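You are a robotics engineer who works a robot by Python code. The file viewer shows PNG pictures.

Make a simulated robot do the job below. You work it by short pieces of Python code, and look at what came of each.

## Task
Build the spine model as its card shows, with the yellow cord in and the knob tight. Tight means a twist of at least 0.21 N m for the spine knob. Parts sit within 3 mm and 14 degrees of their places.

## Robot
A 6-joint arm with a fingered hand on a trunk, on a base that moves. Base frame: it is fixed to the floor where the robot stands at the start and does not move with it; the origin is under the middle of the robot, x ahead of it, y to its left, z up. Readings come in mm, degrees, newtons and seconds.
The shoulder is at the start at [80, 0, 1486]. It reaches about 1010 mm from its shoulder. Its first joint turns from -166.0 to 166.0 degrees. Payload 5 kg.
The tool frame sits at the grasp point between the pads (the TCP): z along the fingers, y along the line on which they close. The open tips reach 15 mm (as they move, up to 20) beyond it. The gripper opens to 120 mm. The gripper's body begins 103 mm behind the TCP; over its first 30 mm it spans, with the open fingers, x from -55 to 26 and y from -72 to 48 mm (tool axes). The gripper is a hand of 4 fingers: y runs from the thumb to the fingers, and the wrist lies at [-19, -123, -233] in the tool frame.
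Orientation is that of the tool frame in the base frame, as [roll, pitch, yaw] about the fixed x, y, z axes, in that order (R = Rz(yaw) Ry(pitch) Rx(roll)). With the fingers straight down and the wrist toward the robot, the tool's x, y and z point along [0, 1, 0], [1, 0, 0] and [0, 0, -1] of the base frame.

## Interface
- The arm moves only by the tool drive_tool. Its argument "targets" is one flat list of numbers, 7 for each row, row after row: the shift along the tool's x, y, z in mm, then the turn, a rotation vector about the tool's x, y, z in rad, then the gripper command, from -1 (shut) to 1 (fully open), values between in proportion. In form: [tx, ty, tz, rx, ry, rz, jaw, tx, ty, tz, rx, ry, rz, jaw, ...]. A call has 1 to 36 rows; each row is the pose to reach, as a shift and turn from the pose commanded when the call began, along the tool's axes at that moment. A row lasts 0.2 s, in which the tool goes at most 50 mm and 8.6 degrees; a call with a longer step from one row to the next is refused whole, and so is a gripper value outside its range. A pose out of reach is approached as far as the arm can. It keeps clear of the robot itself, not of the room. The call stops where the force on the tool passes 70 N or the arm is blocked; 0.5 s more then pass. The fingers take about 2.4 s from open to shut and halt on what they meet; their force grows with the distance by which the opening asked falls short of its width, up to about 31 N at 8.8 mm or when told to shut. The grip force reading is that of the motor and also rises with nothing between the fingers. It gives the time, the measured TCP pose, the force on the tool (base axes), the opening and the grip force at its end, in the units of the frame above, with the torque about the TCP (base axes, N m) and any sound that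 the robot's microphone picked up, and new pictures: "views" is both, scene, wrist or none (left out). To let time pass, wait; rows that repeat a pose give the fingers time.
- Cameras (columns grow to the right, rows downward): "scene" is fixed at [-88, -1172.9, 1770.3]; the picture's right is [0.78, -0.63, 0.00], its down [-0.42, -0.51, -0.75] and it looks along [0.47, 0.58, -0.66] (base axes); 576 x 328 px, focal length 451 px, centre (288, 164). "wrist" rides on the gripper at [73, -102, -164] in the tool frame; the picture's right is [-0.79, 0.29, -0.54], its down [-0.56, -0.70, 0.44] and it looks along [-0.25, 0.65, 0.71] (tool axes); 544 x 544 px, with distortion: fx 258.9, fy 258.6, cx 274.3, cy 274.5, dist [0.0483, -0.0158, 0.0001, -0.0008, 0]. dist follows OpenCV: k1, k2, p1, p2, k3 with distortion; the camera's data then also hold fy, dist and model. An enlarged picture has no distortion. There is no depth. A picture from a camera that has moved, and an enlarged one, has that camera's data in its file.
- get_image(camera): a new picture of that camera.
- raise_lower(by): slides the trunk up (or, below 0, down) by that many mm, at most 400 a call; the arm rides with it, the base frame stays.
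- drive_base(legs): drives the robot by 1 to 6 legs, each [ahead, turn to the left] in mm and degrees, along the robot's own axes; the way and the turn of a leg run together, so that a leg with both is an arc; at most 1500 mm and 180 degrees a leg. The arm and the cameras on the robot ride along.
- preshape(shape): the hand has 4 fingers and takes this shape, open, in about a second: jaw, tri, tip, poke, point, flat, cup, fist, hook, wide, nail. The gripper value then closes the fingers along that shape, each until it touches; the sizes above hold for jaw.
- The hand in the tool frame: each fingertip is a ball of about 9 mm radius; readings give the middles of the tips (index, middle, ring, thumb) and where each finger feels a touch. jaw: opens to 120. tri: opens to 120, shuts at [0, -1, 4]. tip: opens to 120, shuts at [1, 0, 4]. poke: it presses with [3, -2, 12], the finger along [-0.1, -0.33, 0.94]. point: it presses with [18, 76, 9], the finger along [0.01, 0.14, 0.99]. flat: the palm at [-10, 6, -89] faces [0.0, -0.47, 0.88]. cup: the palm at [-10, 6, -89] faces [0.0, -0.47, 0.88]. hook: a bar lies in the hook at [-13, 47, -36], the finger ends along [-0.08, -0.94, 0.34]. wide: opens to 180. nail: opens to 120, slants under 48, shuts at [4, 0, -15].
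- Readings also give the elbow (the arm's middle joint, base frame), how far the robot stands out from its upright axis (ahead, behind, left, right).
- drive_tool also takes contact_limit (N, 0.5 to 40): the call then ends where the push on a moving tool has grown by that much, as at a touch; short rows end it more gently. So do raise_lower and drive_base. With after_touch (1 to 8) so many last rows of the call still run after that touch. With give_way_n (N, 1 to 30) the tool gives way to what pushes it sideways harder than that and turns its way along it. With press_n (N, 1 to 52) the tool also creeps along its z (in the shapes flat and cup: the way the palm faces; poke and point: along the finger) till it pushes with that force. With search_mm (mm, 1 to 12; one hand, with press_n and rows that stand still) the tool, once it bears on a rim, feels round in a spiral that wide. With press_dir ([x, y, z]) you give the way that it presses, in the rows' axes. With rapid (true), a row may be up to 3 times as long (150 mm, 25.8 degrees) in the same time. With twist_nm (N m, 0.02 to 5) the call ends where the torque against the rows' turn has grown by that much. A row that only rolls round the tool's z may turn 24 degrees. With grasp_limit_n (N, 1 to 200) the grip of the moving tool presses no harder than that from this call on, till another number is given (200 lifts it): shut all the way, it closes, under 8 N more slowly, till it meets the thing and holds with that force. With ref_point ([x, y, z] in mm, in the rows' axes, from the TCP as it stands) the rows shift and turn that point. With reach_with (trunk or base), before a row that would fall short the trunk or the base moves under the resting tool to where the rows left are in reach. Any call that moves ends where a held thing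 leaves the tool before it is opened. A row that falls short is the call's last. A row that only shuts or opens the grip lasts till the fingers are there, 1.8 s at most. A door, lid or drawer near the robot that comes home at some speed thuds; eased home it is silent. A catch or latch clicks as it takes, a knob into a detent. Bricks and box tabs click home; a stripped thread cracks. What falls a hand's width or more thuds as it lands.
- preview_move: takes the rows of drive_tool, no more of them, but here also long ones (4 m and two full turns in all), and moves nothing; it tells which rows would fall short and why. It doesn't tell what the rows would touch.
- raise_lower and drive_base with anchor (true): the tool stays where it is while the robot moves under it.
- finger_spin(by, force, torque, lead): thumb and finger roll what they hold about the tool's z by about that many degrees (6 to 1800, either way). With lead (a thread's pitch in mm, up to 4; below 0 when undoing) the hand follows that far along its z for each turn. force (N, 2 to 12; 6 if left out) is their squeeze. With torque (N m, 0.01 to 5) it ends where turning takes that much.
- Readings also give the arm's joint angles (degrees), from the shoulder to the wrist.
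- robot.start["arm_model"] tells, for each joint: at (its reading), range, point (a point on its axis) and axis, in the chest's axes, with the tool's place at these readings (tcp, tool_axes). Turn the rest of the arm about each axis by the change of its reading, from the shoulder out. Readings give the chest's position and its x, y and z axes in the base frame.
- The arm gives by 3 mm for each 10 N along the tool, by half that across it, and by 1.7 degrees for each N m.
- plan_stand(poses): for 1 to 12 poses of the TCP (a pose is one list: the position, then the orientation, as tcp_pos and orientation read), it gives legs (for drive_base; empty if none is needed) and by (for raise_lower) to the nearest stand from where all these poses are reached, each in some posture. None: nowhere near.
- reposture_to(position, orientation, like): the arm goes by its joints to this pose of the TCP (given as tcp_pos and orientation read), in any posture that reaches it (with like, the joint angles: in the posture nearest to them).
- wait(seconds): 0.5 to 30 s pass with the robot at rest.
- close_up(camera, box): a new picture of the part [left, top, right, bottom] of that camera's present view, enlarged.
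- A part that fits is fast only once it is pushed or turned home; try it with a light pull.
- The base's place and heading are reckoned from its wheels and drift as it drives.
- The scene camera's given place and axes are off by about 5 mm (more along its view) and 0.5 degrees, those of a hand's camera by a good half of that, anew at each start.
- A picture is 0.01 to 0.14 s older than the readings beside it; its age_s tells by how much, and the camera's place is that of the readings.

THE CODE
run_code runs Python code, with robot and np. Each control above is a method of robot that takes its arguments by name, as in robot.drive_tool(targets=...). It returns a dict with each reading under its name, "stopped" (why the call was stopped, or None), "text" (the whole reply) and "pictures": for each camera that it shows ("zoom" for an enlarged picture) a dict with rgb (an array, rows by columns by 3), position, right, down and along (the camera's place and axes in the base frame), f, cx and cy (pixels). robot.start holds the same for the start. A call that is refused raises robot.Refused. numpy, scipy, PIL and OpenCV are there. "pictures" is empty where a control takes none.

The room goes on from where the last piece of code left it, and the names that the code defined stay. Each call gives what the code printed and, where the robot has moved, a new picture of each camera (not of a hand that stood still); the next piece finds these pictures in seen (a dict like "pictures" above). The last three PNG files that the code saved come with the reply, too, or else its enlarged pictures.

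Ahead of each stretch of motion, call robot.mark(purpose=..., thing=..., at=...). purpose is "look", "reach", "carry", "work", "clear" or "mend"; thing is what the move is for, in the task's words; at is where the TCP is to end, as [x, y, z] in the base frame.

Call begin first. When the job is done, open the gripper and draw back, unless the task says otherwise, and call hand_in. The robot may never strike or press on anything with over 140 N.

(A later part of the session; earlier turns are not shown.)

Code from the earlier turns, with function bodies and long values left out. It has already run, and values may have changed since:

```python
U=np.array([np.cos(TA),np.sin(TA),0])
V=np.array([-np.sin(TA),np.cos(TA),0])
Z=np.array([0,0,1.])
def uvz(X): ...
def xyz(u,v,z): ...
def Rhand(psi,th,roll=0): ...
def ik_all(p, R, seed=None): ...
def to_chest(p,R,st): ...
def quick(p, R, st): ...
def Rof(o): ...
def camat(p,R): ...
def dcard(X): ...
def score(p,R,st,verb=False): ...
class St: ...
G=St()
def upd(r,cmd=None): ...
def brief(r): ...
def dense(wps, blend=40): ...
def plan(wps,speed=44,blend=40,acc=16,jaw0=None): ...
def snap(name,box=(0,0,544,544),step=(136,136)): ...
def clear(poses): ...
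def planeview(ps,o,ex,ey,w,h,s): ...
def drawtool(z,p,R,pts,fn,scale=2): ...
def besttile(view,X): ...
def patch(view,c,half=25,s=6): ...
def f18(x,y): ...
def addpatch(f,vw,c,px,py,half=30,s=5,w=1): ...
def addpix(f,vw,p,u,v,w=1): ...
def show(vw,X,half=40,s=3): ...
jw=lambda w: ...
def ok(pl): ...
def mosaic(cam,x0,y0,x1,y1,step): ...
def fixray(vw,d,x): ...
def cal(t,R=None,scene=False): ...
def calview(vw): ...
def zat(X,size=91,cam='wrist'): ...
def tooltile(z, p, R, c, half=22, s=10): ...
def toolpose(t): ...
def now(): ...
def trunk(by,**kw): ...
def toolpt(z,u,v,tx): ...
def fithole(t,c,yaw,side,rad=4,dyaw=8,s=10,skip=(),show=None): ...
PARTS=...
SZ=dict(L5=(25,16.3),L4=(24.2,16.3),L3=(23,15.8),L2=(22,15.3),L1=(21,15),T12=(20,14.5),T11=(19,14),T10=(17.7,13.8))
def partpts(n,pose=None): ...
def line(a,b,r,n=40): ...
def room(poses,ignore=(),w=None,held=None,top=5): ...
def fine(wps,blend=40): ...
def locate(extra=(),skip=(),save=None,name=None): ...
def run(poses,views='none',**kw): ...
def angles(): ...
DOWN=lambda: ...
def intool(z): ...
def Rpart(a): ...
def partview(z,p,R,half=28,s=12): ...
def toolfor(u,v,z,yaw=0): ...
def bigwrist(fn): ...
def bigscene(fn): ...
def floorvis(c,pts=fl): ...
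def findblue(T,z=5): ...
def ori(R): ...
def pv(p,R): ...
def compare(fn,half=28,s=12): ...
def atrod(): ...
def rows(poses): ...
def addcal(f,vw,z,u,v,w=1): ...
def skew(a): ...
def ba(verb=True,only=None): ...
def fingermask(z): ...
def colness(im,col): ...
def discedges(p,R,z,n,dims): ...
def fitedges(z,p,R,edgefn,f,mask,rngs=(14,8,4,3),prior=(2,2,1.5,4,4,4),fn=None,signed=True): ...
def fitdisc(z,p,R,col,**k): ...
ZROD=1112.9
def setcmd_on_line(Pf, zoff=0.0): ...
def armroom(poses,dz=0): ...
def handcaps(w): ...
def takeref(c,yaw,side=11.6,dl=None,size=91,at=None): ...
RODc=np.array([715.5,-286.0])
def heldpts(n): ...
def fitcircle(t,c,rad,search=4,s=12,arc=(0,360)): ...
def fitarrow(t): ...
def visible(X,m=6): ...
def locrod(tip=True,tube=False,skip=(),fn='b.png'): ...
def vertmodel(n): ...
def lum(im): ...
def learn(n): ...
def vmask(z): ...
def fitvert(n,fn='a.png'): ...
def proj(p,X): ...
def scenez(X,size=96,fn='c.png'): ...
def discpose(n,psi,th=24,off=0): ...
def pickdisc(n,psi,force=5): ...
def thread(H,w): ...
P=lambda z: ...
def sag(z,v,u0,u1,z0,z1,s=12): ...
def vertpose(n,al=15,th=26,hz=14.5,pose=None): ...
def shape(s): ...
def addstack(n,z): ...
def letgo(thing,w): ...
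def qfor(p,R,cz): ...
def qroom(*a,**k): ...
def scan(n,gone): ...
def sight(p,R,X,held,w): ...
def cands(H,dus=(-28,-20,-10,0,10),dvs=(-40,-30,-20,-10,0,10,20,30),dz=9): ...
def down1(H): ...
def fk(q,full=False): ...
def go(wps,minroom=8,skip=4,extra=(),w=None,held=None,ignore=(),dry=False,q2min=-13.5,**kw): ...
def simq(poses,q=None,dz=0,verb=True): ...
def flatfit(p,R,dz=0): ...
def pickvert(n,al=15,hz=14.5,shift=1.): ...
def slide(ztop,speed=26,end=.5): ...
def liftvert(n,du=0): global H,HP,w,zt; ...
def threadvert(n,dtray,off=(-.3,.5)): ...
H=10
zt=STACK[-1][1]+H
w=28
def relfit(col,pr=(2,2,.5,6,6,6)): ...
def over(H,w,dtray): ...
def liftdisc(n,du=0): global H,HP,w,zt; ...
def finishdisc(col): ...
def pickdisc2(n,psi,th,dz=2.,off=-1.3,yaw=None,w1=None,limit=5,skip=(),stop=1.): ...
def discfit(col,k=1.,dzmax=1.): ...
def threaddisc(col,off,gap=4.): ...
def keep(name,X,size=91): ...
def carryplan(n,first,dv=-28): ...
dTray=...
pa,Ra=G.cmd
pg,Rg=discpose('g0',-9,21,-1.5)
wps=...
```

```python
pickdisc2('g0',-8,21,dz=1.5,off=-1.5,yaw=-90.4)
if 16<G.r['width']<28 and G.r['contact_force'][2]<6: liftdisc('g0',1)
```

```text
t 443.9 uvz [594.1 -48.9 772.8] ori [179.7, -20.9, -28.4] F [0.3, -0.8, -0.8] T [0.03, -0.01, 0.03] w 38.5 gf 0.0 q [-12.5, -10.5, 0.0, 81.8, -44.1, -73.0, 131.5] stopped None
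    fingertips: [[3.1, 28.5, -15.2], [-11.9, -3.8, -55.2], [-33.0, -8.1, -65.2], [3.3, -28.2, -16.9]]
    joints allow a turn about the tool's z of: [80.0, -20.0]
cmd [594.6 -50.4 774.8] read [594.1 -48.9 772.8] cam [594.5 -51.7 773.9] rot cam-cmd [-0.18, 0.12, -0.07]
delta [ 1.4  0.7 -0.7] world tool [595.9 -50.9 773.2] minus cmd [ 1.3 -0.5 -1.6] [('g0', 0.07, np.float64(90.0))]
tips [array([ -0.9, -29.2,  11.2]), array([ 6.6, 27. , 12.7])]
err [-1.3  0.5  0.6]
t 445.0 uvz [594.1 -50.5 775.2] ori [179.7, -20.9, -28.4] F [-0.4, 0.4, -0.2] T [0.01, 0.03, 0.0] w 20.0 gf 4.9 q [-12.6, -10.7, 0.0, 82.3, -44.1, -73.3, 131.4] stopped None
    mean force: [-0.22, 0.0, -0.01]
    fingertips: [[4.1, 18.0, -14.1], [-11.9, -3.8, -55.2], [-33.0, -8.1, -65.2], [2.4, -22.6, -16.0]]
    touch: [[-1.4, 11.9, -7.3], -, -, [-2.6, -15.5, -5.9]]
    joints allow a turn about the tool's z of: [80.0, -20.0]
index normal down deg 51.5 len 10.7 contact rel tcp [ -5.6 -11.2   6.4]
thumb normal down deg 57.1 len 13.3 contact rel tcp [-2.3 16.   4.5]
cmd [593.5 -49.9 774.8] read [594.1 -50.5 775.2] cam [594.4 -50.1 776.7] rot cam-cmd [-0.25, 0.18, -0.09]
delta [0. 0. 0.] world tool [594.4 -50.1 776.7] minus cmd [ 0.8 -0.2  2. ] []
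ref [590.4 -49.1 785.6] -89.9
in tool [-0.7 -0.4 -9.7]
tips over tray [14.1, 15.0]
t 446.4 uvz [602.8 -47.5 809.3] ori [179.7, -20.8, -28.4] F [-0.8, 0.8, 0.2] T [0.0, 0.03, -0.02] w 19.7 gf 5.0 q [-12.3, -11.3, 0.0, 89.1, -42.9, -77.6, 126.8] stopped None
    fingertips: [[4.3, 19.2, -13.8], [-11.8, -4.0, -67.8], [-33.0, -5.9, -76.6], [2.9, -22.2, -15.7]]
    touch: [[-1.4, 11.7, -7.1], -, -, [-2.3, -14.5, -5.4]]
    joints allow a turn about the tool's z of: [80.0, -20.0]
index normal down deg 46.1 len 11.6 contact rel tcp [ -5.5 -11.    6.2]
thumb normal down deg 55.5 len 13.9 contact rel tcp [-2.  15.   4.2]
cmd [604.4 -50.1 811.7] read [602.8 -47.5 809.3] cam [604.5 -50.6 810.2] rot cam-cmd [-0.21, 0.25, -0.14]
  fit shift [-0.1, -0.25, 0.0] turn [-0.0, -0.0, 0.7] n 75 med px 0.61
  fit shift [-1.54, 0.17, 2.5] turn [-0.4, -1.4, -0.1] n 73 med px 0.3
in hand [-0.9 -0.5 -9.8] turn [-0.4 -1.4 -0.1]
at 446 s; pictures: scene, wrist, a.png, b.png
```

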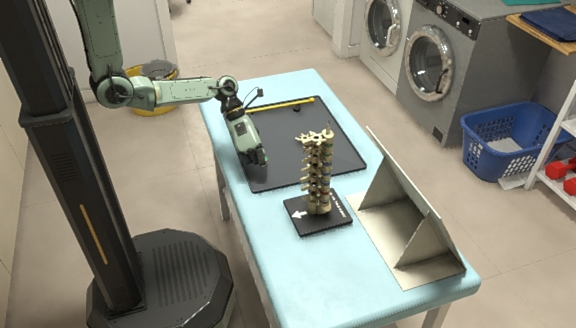

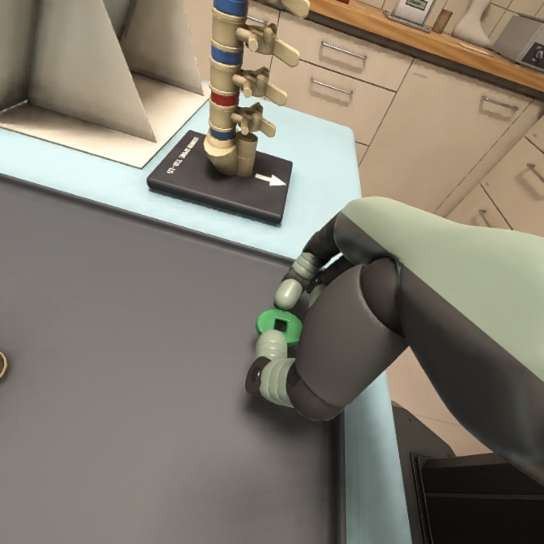

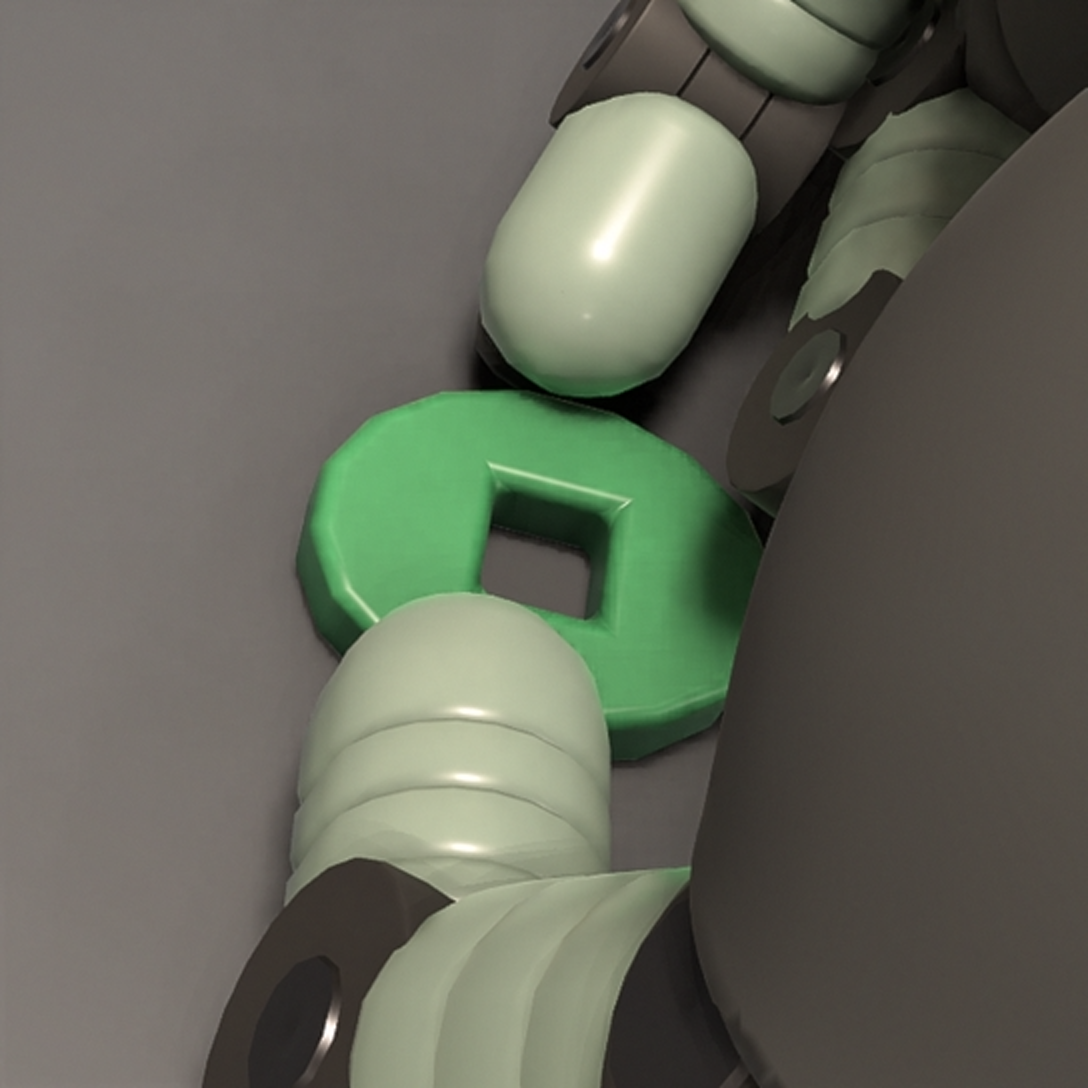

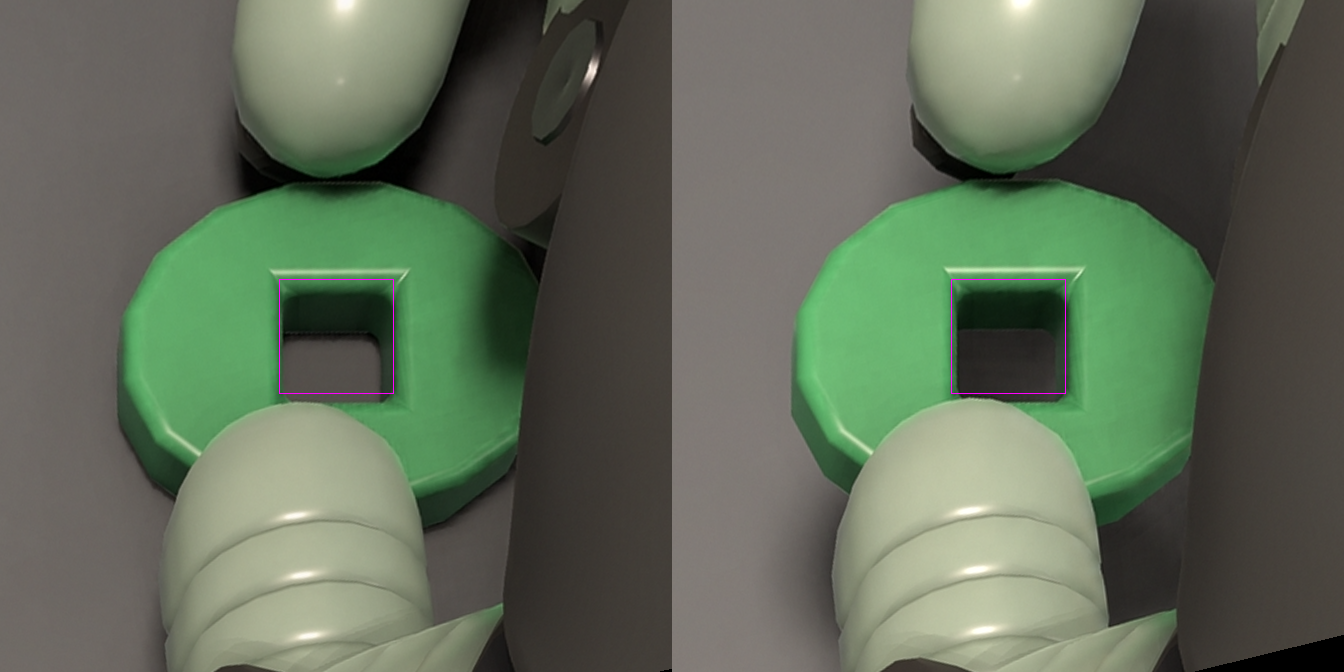

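```python
G.ref['p']=flatfit(G.ref['p'],None,.7)[0];G.ref.pop('fit');G.hp,G.hR=G.ref['p'].copy(),G.ref['R'].copy();compare('b.png');discfit('g',dzmax=.2);HP=heldpts('g0')
pv_,Rv=toolfor(RODc[0]-9.5,RODc[1],ZROD+H+11);print(uvz(pv_))
wps=[(xyz(680,-65,890),Rhand(0,21),-1,50),(xyz(695,-150,1075),Rhand(40,21),-1,55),(xyz(668,-258,1128),Rhand(76,21),-1,28),(pv_,Rv,-1)]
if go(wps,held=HP,w=w,minroom=8,speed=38,acc=8): atrod();discfit('g',1.);locrod(fn='c.png')
```

```text
cmd [604.4 -50.1 811.7] read [602.8 -47.5 809.3] cam [604.5 -50.6 810.2] rot cam-cmd [-0.21, 0.25, -0.14]
  fit shift [-0.13, -0.28, 0.0] turn [-0.0, -0.0, 0.4] n 75 med px 0.68
  fit shift [-1.11, 0.08, 1.8] turn [-0.5, -1.5, 0.1] n 73 med px 0.34
in hand [ -0.6  -0.9 -10.5] turn [-0.5 -1.5  0.1]
[ 707.3 -281.8 1122.3]
rows 20 ikerr 0.0001 maxstep 12.6 min [ -11.   -11.3    0.    90.4  -42.7 -102.4  -19.4] max [ 51.1  25.2   0.  124.9  38.2 -72.2 124.6] end [  50.    25.2    0.    97.4   38.2 -101.7  -19.4]
arm room [('rim', (181, 0)), ('stack', (191, 19)), ('rod', (194, 19))]
room [('rod', (9.8, 'held', 46)), ('stack', (39.9, 'ring', 27)), ('rim', (64.3, 'ring', 0)), ('T10', (135.1, 'thumb', 3)), ('card', (143.6, 'index', 46))]
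t 450.8 uvz [ 707.1 -280.1 1119.1] ori [-178.3, -21.0, 60.7] F [-0.6, -0.3, -0.3] T [0.0, 0.05, 0.01] w 19.7 gf 5.2 q [49.7, 24.9, 0.0, 97.5, 37.8, -101.5, -19.3] stopped None
    fingertips: [[4.3, 19.2, -13.8], [-11.8, -4.0, -67.8], [-33.0, -5.9, -76.6], [2.9, -22.2, -15.7]]
    touch: [[-1.5, 12.3, -6.3], -, -, [-1.4, -15.8, -6.2]]
    joints allow a turn about the tool's z of: [70.0, -50.0]
index normal down deg 49.3 len 11.7 contact rel tcp [11.8 -5.4  5. ]
thumb normal down deg 59.9 len 12.2 contact rel tcp [-16.   -1.2   5.7]
cmd [ 707.3 -281.8 1122.3] read [ 707.1 -280.1 1119.1] cam [ 706.5 -281.2 1120.8] rot cam-cmd [-0.14, 0.22, -0.03]
pred tip px [523.1 528.8]
  fit shift [-0.58, 0.45, 0.71] turn [-1.2, -0.3, -0.9] n 74 med px 0.38
in hand [ -0.3  -1.1 -10.4] turn [-1.7 -1.8 -0.8]
cmd [ 707.3 -281.8 1122.3] read [ 707.1 -280.1 1119.1] cam [ 706.5 -281.2 1120.8] rot cam-cmd [-0.14, 0.22, -0.03]
delta [ 1.3 -0.6  0.1] world tool [ 707.8 -281.9 1120.9] minus cmd [ 0.5 -0.  -1.4] [('T10', 0.06, np.float64(-90.0))]
ROD delta [ 0.7 -0.6 -0.5] world tool [ 707.2 -281.8 1120.4] minus cmd [-0.1  0.  -1.9] [('T10', 0.84), ('arrow', 0.67), ('tip', 0.04)]
at 451 s; pictures: scene, wrist, a.png, b.png, c.png
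```

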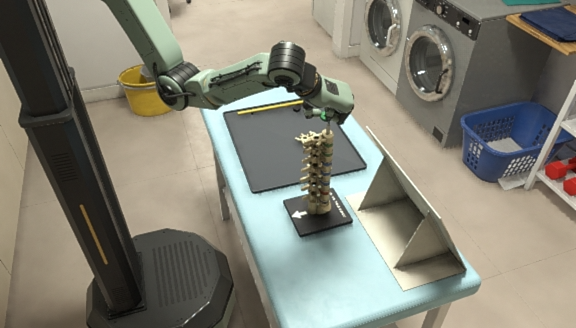

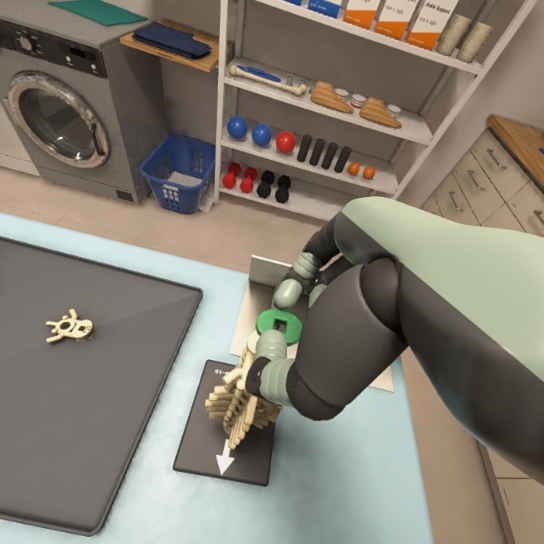

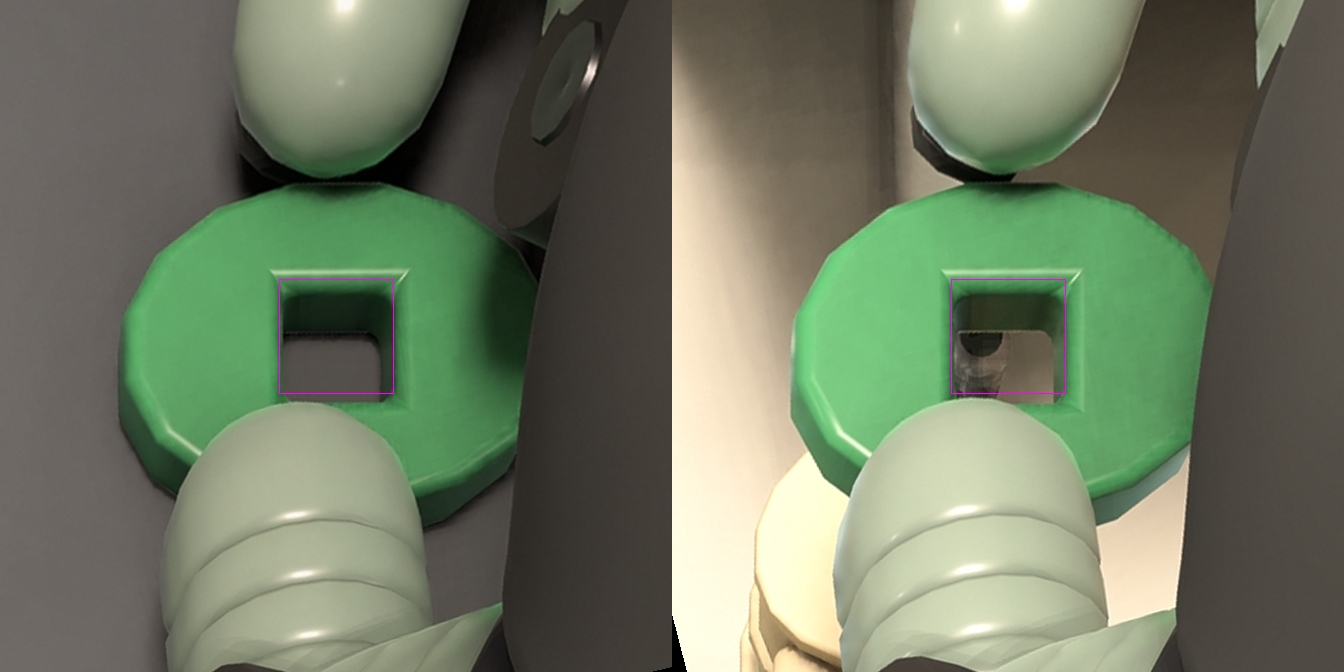

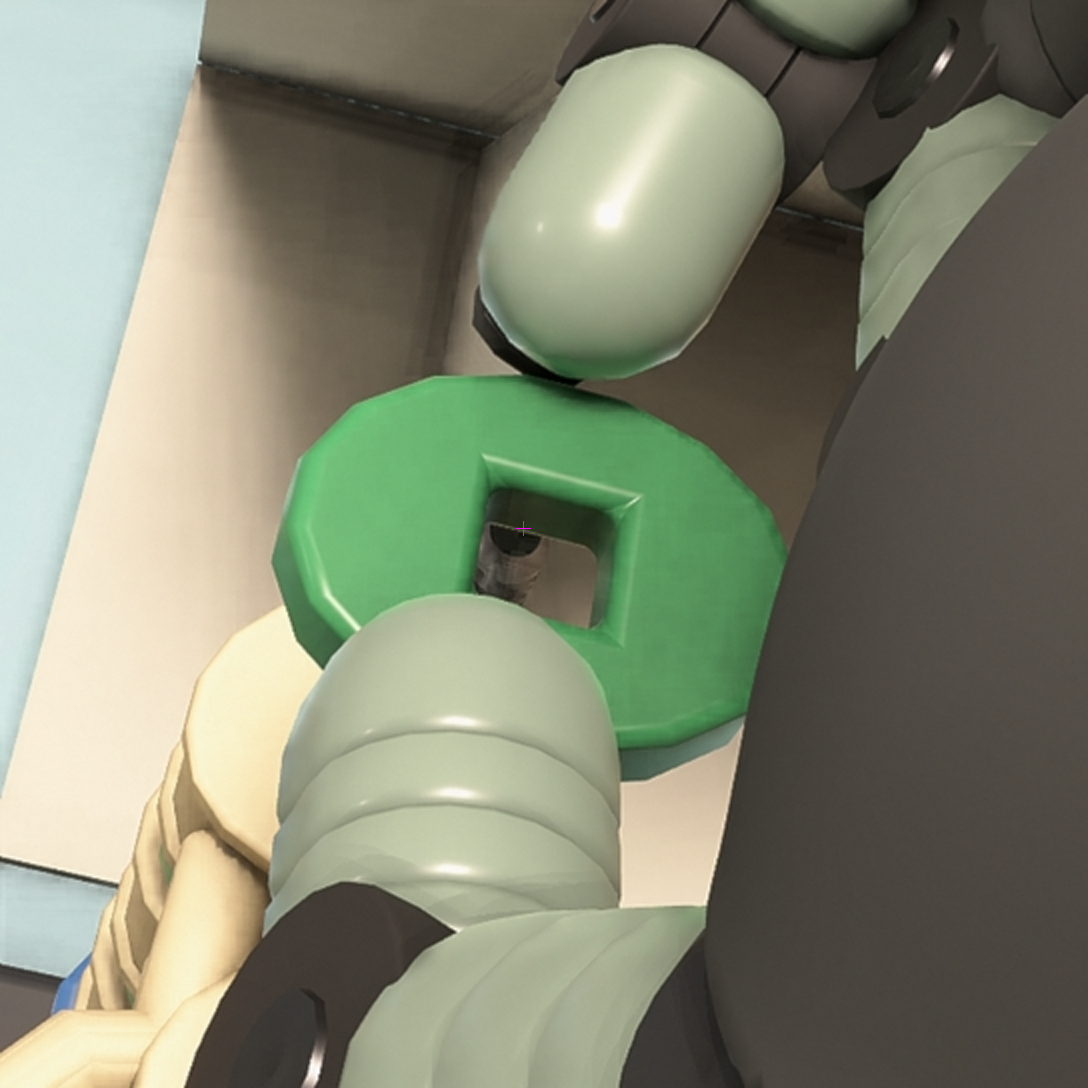

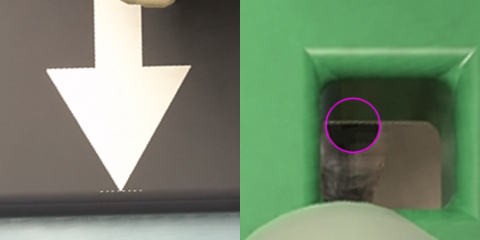

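```python
print(G.wp, uvz(G.wp), H, zt, w)
```

```text
[ 565.5 -509.6 1120.4] [ 707.2 -281.8 1120.4] 8 1077.4 24.0
at 451 s; pictures: none, as the robot has not moved
```

```python
res=threaddisc('g',(-2.6,0));print(res)
```

```text
tilt of hand 22.3
room [('rod', (4.1, 'index', 0)), ('stack', (9.2, 'index', 0))]
t 451.5 uvz [ 713.8 -280.1 1115.5] ori [-177.6, -22.0, 61.3] F [0.0, 0.4, 1.0] T [-0.02, -0.02, -0.01] w 19.7 gf 5.0 q [49.3, 26.0, 0.0, 94.7, 38.2, -101.2, -19.8] stopped None
    fingertips: [[4.3, 19.2, -13.8], [-11.8, -4.0, -67.8], [-33.0, -5.9, -76.6], [2.9, -22.2, -15.7]]
    touch: [[-1.3, 12.1, -7.3], -, -, [-1.9, -14.4, -5.0]]
    joints allow a turn about the tool's z of: [70.0, -50.0]
cmd [ 714.3 -281.9 1115.4] read [ 713.8 -280.1 1115.5] cam [ 714.7 -280.2 1114.8] rot cam-cmd [-0.22, 0.49, -0.18]
  fit shift [-0.38, 0.08, 0.65] turn [0.2, -0.2, 0.2] n 72 med px 0.32
in hand [ -0.3  -1.2 -10.4] turn [-1.5 -2.1 -0.6]
cmd [ 714.3 -281.9 1115.4] read [ 713.8 -280.1 1115.5] cam [ 714.7 -280.2 1114.8] rot cam-cmd [-0.22, 0.49, -0.18]
delta [ 0.3 -1.1 -0.5] world tool [ 715.  -281.2 1114.3] minus cmd [ 0.7  0.7 -1.1] [('T10', 0.05, np.float64(-90.0))]
ROD delta [-0.1 -1.6  0. ] world tool [ 714.6 -281.8 1114.9] minus cmd [ 0.3  0.2 -0.5] [('T10', 0.2), ('arrow', 0.12), ('tip', 0.02)]
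hole bottom minus tip [-2.3  0.2  3.5]
t 453.6 uvz [ 717.7 -278.9 1077.5] ori [-177.8, -22.0, 61.3] F [0.3, 0.0, 0.1] T [0.01, 0.0, 0.02] w 19.7 gf 5.1 q [49.0, 24.3, 0.0, 90.8, 37.5, -96.6, -23.1] stopped None
    fingertips: [[4.3, 19.2, -13.8], [-11.8, -4.0, -67.8], [-33.0, -5.9, -76.6], [2.9, -22.2, -15.7]]
    touch: [[-1.0, 12.3, -7.0], -, -, [-2.1, -14.9, -5.6]]
    joints allow a turn about the tool's z of: [90.0, -70.0]
index normal down deg 46.7 len 11.0 contact rel tcp [11.9 -5.2  5.7]
thumb normal down deg 58.8 len 13.4 contact rel tcp [-15.1  -2.1   4.9]
cmd [ 716.9 -281.9 1078.5] read [ 717.7 -278.9 1077.5] cam [ 718.  -281.  1076.7] rot cam-cmd [-0.08, 0.11, -0.01]
force [0.3 0.1 0.1]
True
at 454 s; pictures: scene, wrist, c.png, a.png
```

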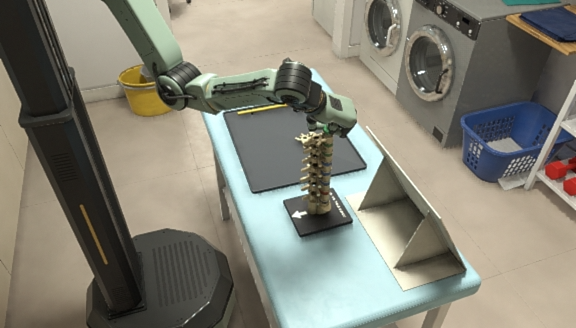

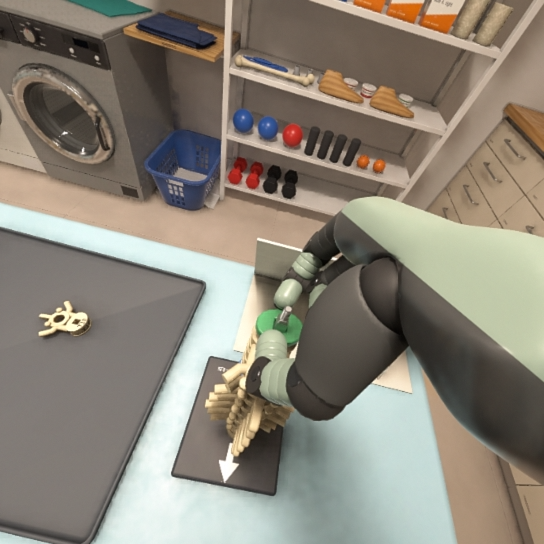

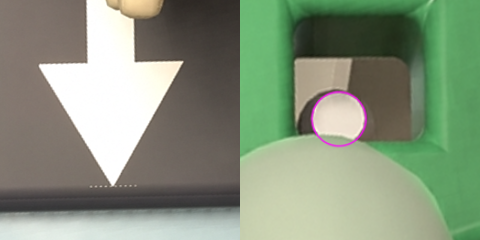

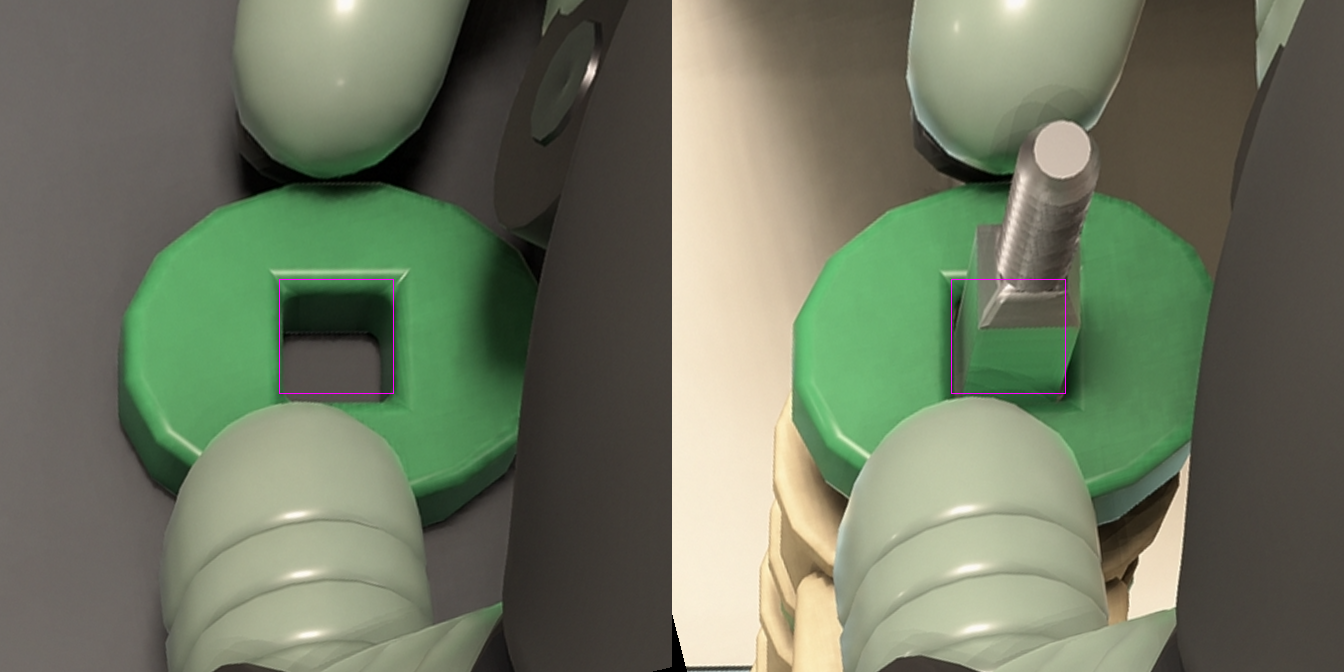

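```python
F=uvz(np.array(G.r['contact_force']));G.off+=.25*F[:2]
print(G.off, uvz(P(zt)[0]))
pl=[P(zt+6.5),P(zt+3.5),P(zt+1.5)]
if ok(pl):
    run(pl);angles();compare('a.png');print('top',uvz(G.tp+G.tR@G.hp),'aim',zt)
scenez(xyz(*RODc,1075),96,'b.png')
```

```text
[0.1 0.1] [ 716.9 -281.8 1067.9]
t 454.6 uvz [ 717.1 -278.8 1068.8] ori [-177.8, -22.0, 61.4] F [-0.7, 0.3, 1.4] T [-0.02, 0.02, -0.01] w 20.0 gf 5.4 q [49.0, 23.8, 0.0, 90.0, 37.4, -95.5, -23.9] stopped None
    fingertips: [[3.9, 17.9, -14.3], [-11.8, -4.0, -67.8], [-33.0, -5.9, -76.6], [2.9, -22.2, -15.7]]
    touch: [[-1.8, 12.1, -6.9], -, -, [-2.2, -16.1, -5.3]]
    joints allow a turn about the tool's z of: [90.0, -80.0]
index normal down deg 53.0 len 11.0 contact rel tcp [11.6 -5.8  5.3]
thumb normal down deg 64.0 len 13.1 contact rel tcp [-16.3  -1.9   4.7]
cmd [ 716.9 -281.8 1069.4] read [ 717.1 -278.8 1068.8] cam [ 717.6 -278.5 1069.6] rot cam-cmd [-0.05, 0.09, 0.09]
top [ 716.2 -282.5 1079.2] aim 1077.4
at 455 s; pictures: scene, wrist, a.png, b.png
```

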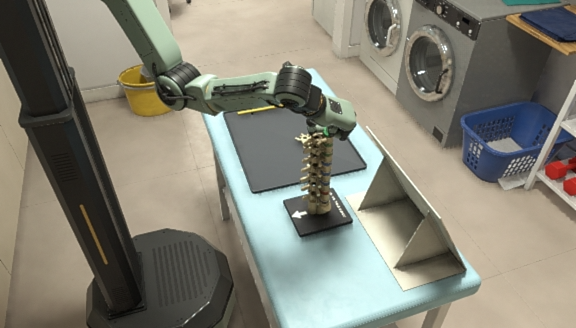

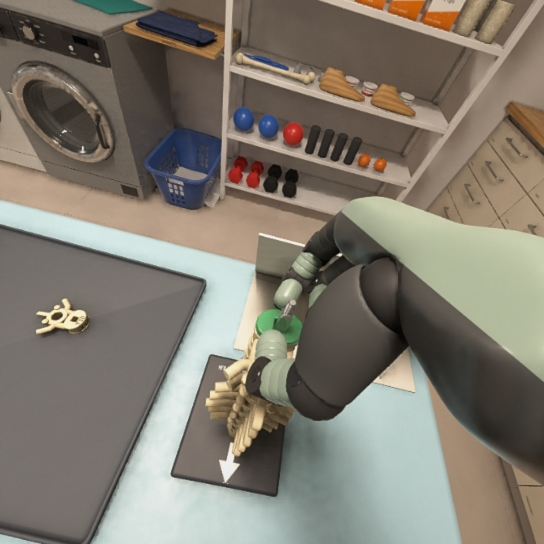

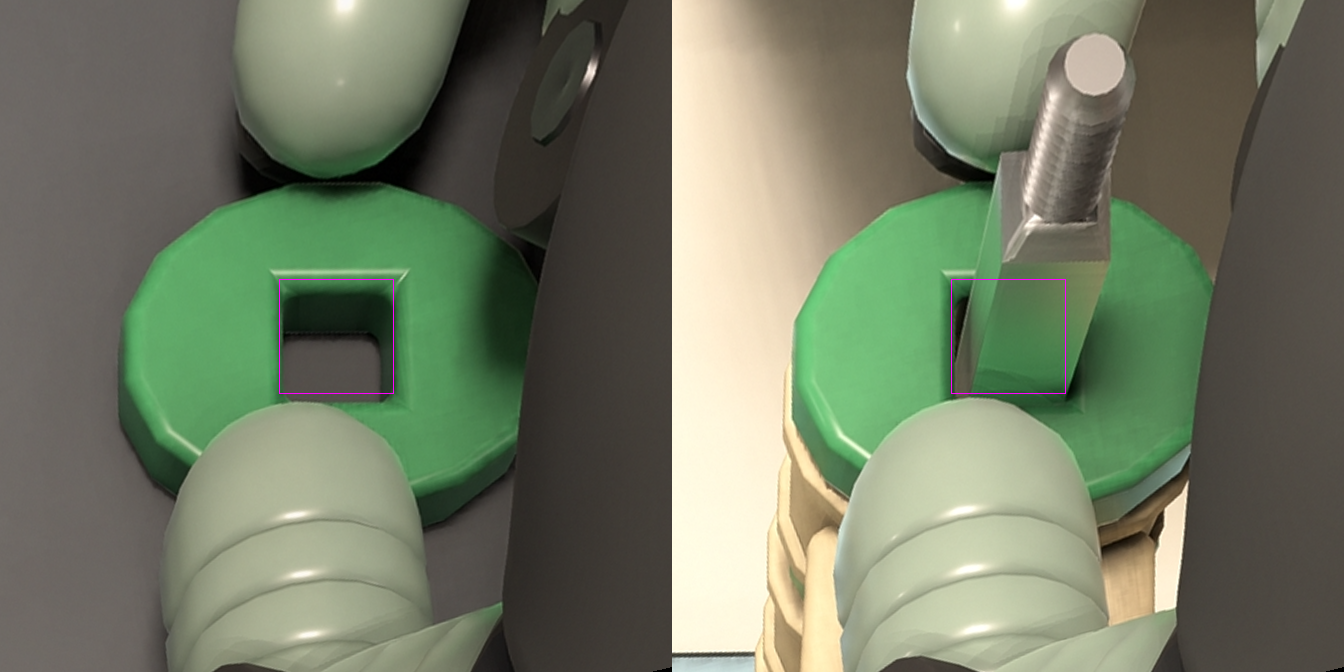

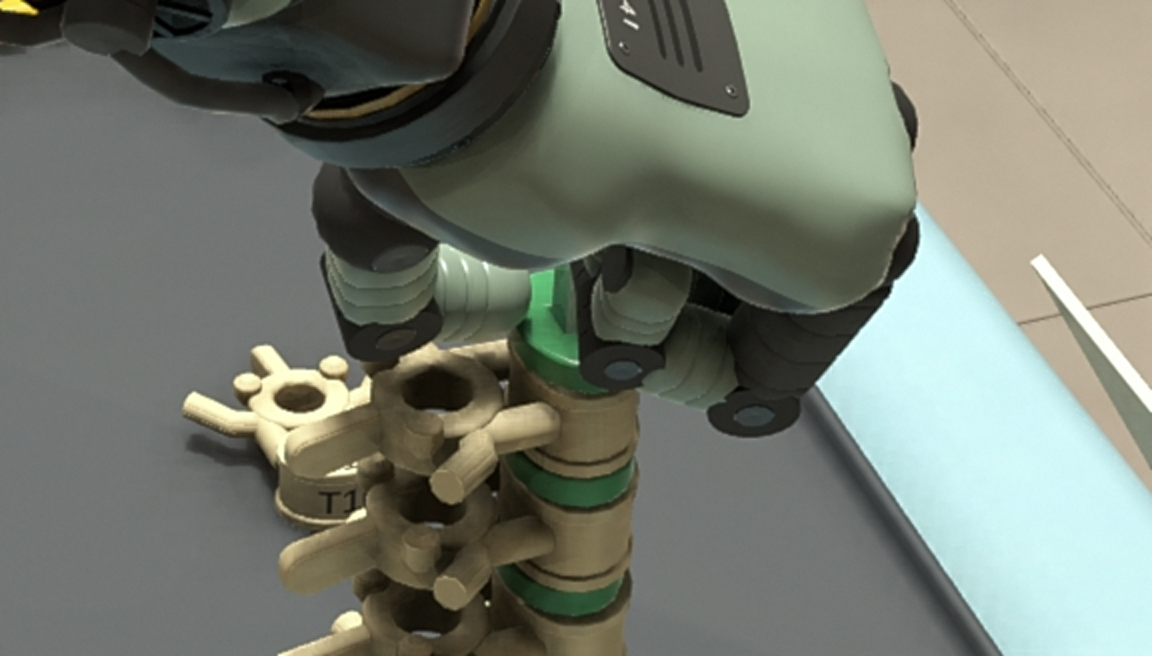

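```python
pa,Ra=G.cmd
robot.mark(purpose='clear',thing='green disc',at=list(pa-V*48+Z*32-U*14))
run([(pa,Ra,jw(40))]*2,grasp_limit_n=200);addstack('g0',zt)
compare('a.png')
pg,Rg,wg=vertpose('T10',15,hz=13);print(uvz(pg),wg,SZ['T10'],PARTS['T10'])
wps=[(pa-V*14+Z*14,Ra,jw(42),8),(pa-V*48+Z*32-U*14,Ra,jw(46),20),(xyz(632,-332,1115),Rhand(55,26),jw(60),40),(xyz(650,-190,1100),Rhand(20,26),jw(80),60),(pg+Z*100-U*25-V*20,Rg,1,40),(pg+Z*36,Rg,1)]
go(wps,minroom=3,skip=0,dry=True)
```

```text
t 456.0 uvz [ 716.9 -278.8 1068.6] ori [-177.8, -22.0, 61.3] F [-0.5, -0.4, 0.3] T [0.02, 0.02, 0.0] w 40.3 gf 0.0 q [49.0, 23.8, 0.0, 90.0, 37.4, -95.5, -23.9] stopped None
    mean force: [0.03, -0.2, 0.35]
    fingertips: [[3.1, 28.9, -15.3], [-11.2, -4.0, -56.4], [-32.9, -7.6, -65.9], [3.3, -29.7, -16.8]]
    joints allow a turn about the tool's z of: [90.0, -80.0]
cmd [ 716.9 -281.8 1069.4] read [ 716.9 -278.8 1068.6] cam [ 717.5 -278.4 1069.4] rot cam-cmd [-0.07, 0.12, 0.06]
[777.2  31.3 794. ] 58.77500826543943 (17.7, 13.8) (np.float64(782.9152130037209), np.float64(16.781970581645403), np.float64(798.1246865235819), -90)
rows 21 ikerr 0.0001 maxstep 13.8 min [-13.3  -9.5   0.   74.5 -43.  -99.1 -24.6] max [ 59.4  28.1   0.  131.3  39.1 -59.9 112.9] end [-13.3   4.4   0.   74.5 -43.  -59.9 112.9]
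arm room [('stack', (165, 0)), ('rod', (166, 0)), ('rim', (195, 20))]
room [('stack', (10.2, 'index', 0)), ('rod', (13.2, 'middle', 0)), ('T10', (39.8, 'thumb', 64)), ('card', (92.8, 'index', 0)), ('rim', (112.7, 'index', 64))]
dry ok
at 456 s; pictures: scene, wrist, a.png
```

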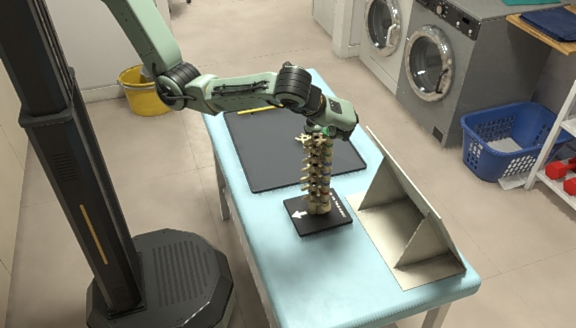

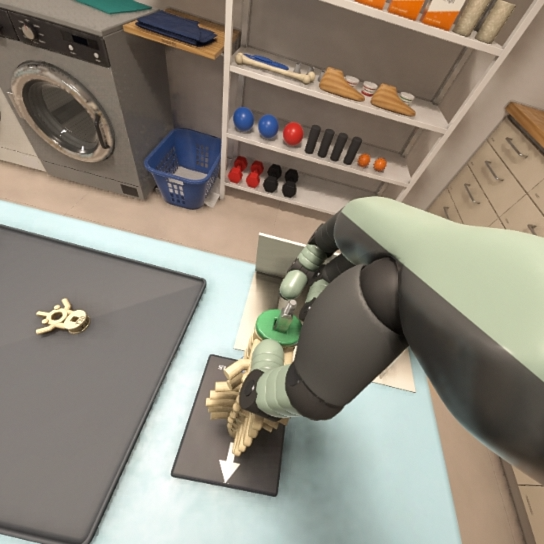

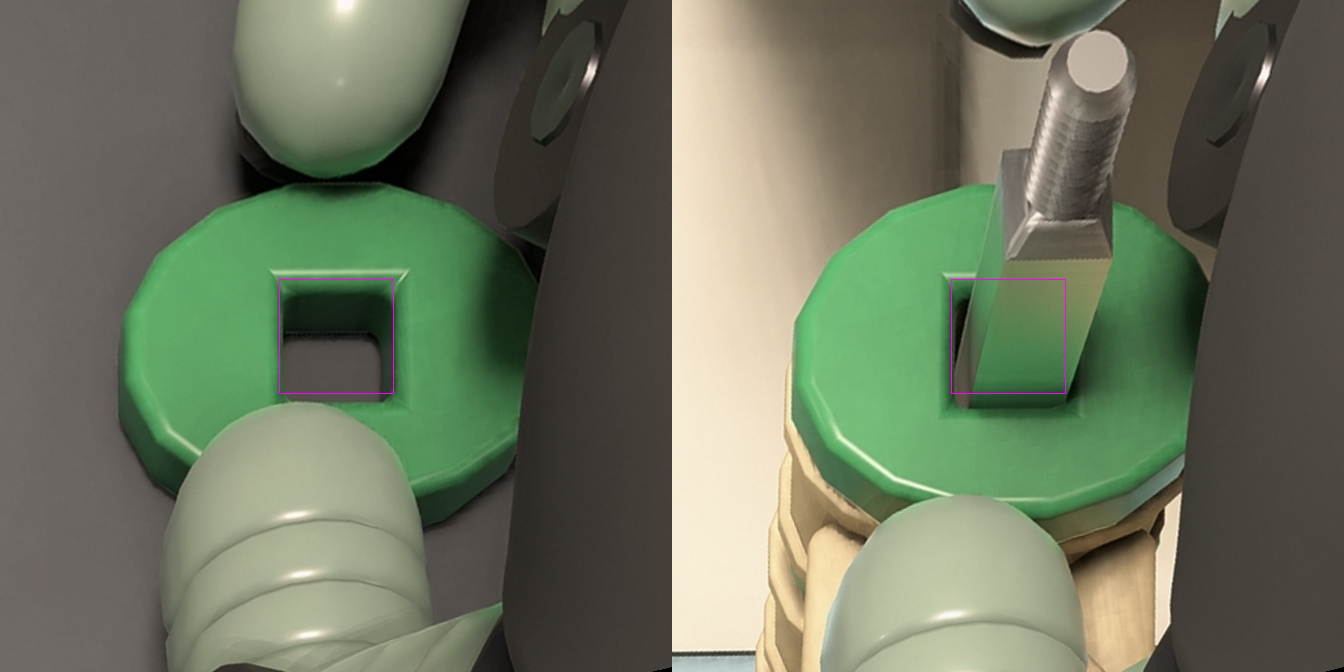

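```python
robot.mark(purpose='reach',thing='vertebra T10',at=list(pg+Z*36))
if go(wps,minroom=3,skip=0):
    shape('tip');locate(extra=('T10',));print(PARTS['T10'])
    scenez(xyz(*RODc,1065),96,'c.png')
```

```text
rows 21 ikerr 0.0001 maxstep 13.8 min [-13.3  -9.5   0.   74.5 -43.  -99.1 -24.6] max [ 59.4  28.1   0.  131.3  39.1 -59.9 112.9] end [-13.3   4.4   0.   74.5 -43.  -59.9 112.9]
arm room [('stack', (165, 0)), ('rod', (166, 0)), ('rim', (195, 20))]
room [('stack', (10.2, 'index', 0)), ('rod', (13.2, 'middle', 0)), ('T10', (39.8, 'thumb', 64)), ('card', (92.8, 'index', 0)), ('rim', (112.7, 'index', 64))]
t 460.7 uvz [777.9  32.4 830.1] ori [179.6, -25.8, -5.2] F [0.9, -0.1, 0.0] T [0.01, 0.04, -0.01] w 116.2 gf 0.1 q [-13.6, 4.5, 0.0, 74.2, -43.5, -60.3, 113.4] stopped None
    fingertips: [[1.3, 62.7, 5.3], [-11.2, -4.0, -56.4], [-32.9, -7.6, -65.9], [0.5, -69.8, 1.4]]
    joints allow a turn about the tool's z of: [90.0, -50.0]
cmd [777.2  31.3 830. ] read [777.8  32.1 830.3] cam [779.8  31.7 830.1] rot cam-cmd [-0.32, -0.0, -0.18]
delta [-1.1 -0.8  0.2] world tool [778.7  30.9 830.3] minus cmd [ 1.5 -0.4  0.4] [('T10', 0.05, np.float64(-90.0))]
(np.float64(782.9152130037209), np.float64(16.781970581645403), np.float64(798.1246865235819), -90)
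at 462 s; pictures: scene, wrist, c.png
```

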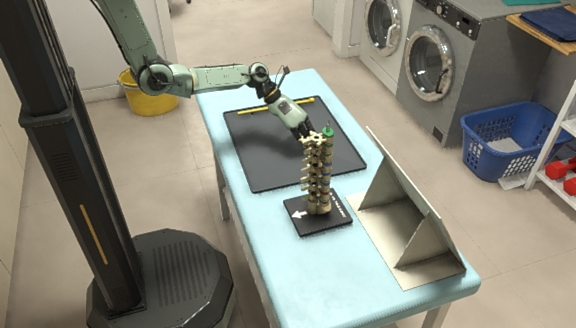

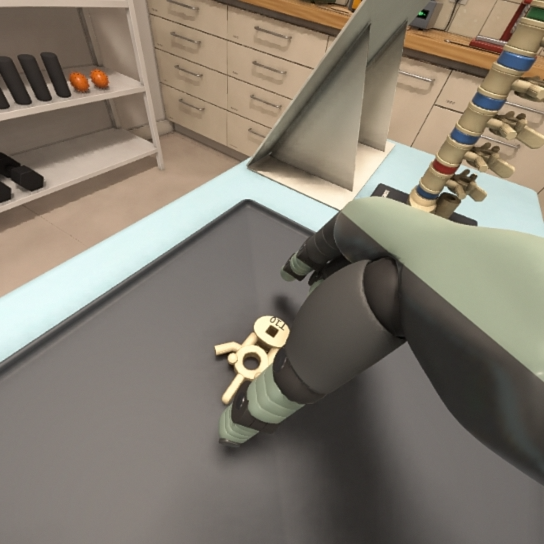

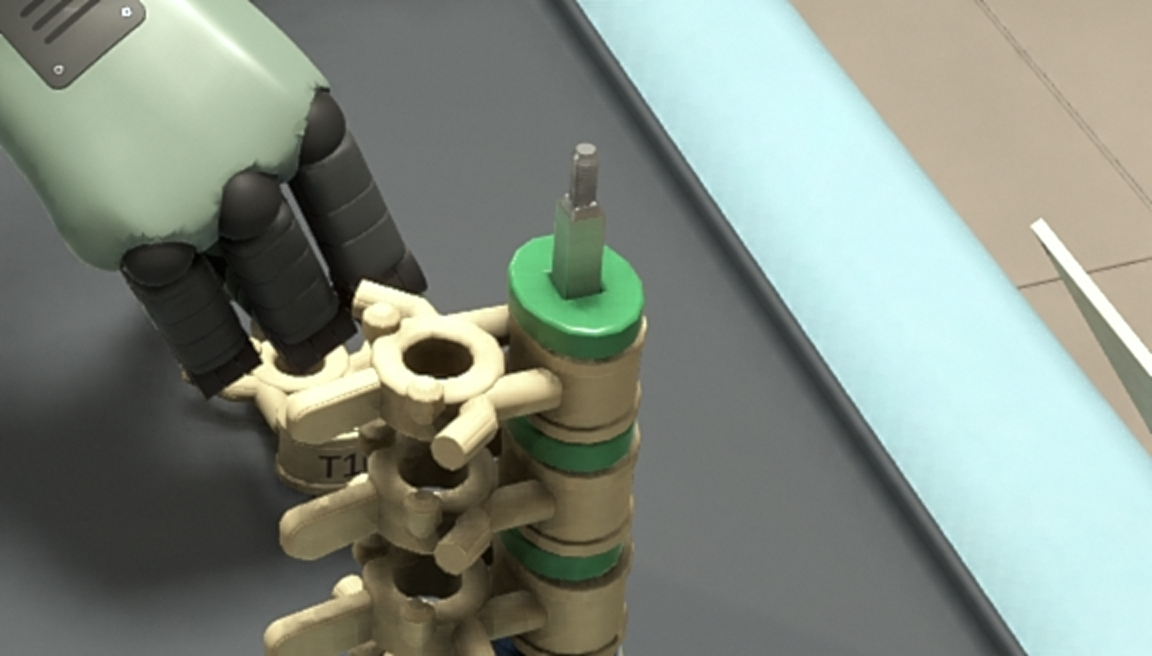

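```python
print(pickvert('T10',al=15,hz=13,shift=.6))
```

```text
room 3.0
room [('T10', (3.0, 'thumb', 0)), ('rim', (121.5, 'index', 0)), ('knob', (144.3, 'thumb', 0))]
t 463.5 uvz [776.2  32.9 793.1] ori [179.6, -25.9, -5.2] F [-0.8, -0.3, 1.6] T [0.06, -0.02, 0.02] w 62.5 gf 0.0 q [-13.7, 6.6, 0.0, 65.0, -46.6, -55.2, 119.4] stopped None
    fingertips: [[1.9, 37.3, 5.0], [-11.7, -3.5, -57.7], [-33.0, -7.8, -67.0], [0.7, -42.2, 4.2]]
    touch: [-, -, -, [-6.3, -47.0, 13.9]]
    joints allow a turn about the tool's z of: [100.0, -50.0]
t 464.7 uvz [776.2  32.9 792.9] ori [179.6, -25.8, -5.3] F [0.1, -0.1, 0.7] T [0.0, 0.02, -0.02] w 53.1 gf 8.8 q [-13.7, 6.6, 0.0, 64.9, -46.6, -55.3, 119.5] stopped None
    mean force: [0.16, 0.08, 1.19]
    fingertips: [[0.0, 33.2, 4.7], [-11.6, -4.1, -65.8], [-33.1, -6.6, -75.0], [0.7, -40.2, 4.0]]
    touch: [[0.1, 26.4, 3.8], -, -, [-1.8, -33.9, 3.3]]
    joints allow a turn about the tool's z of: [100.0, -50.0]
index normal down deg -6.8 len 6.9 contact rel tcp [  8.4 -25.1  -3.2]
thumb normal down deg 3.5 len 6.8 contact rel tcp [-8.8 32.7 -4. ]
cmd [777.4  30.7 793.5] read [776.2  32.9 792.9] cam [776.3  30.5 792.2] rot cam-cmd [-0.27, 0.07, -0.17]
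delta [0. 0. 0.] world tool [776.3  30.5 792.2] minus cmd [-1.1 -0.2 -1.3] []
ref [781.3  18.3 798.1] -90.0
in tool [ 4.1 13.1 -4.5]
True
at 465 s; pictures: scene, wrist, a.png
```

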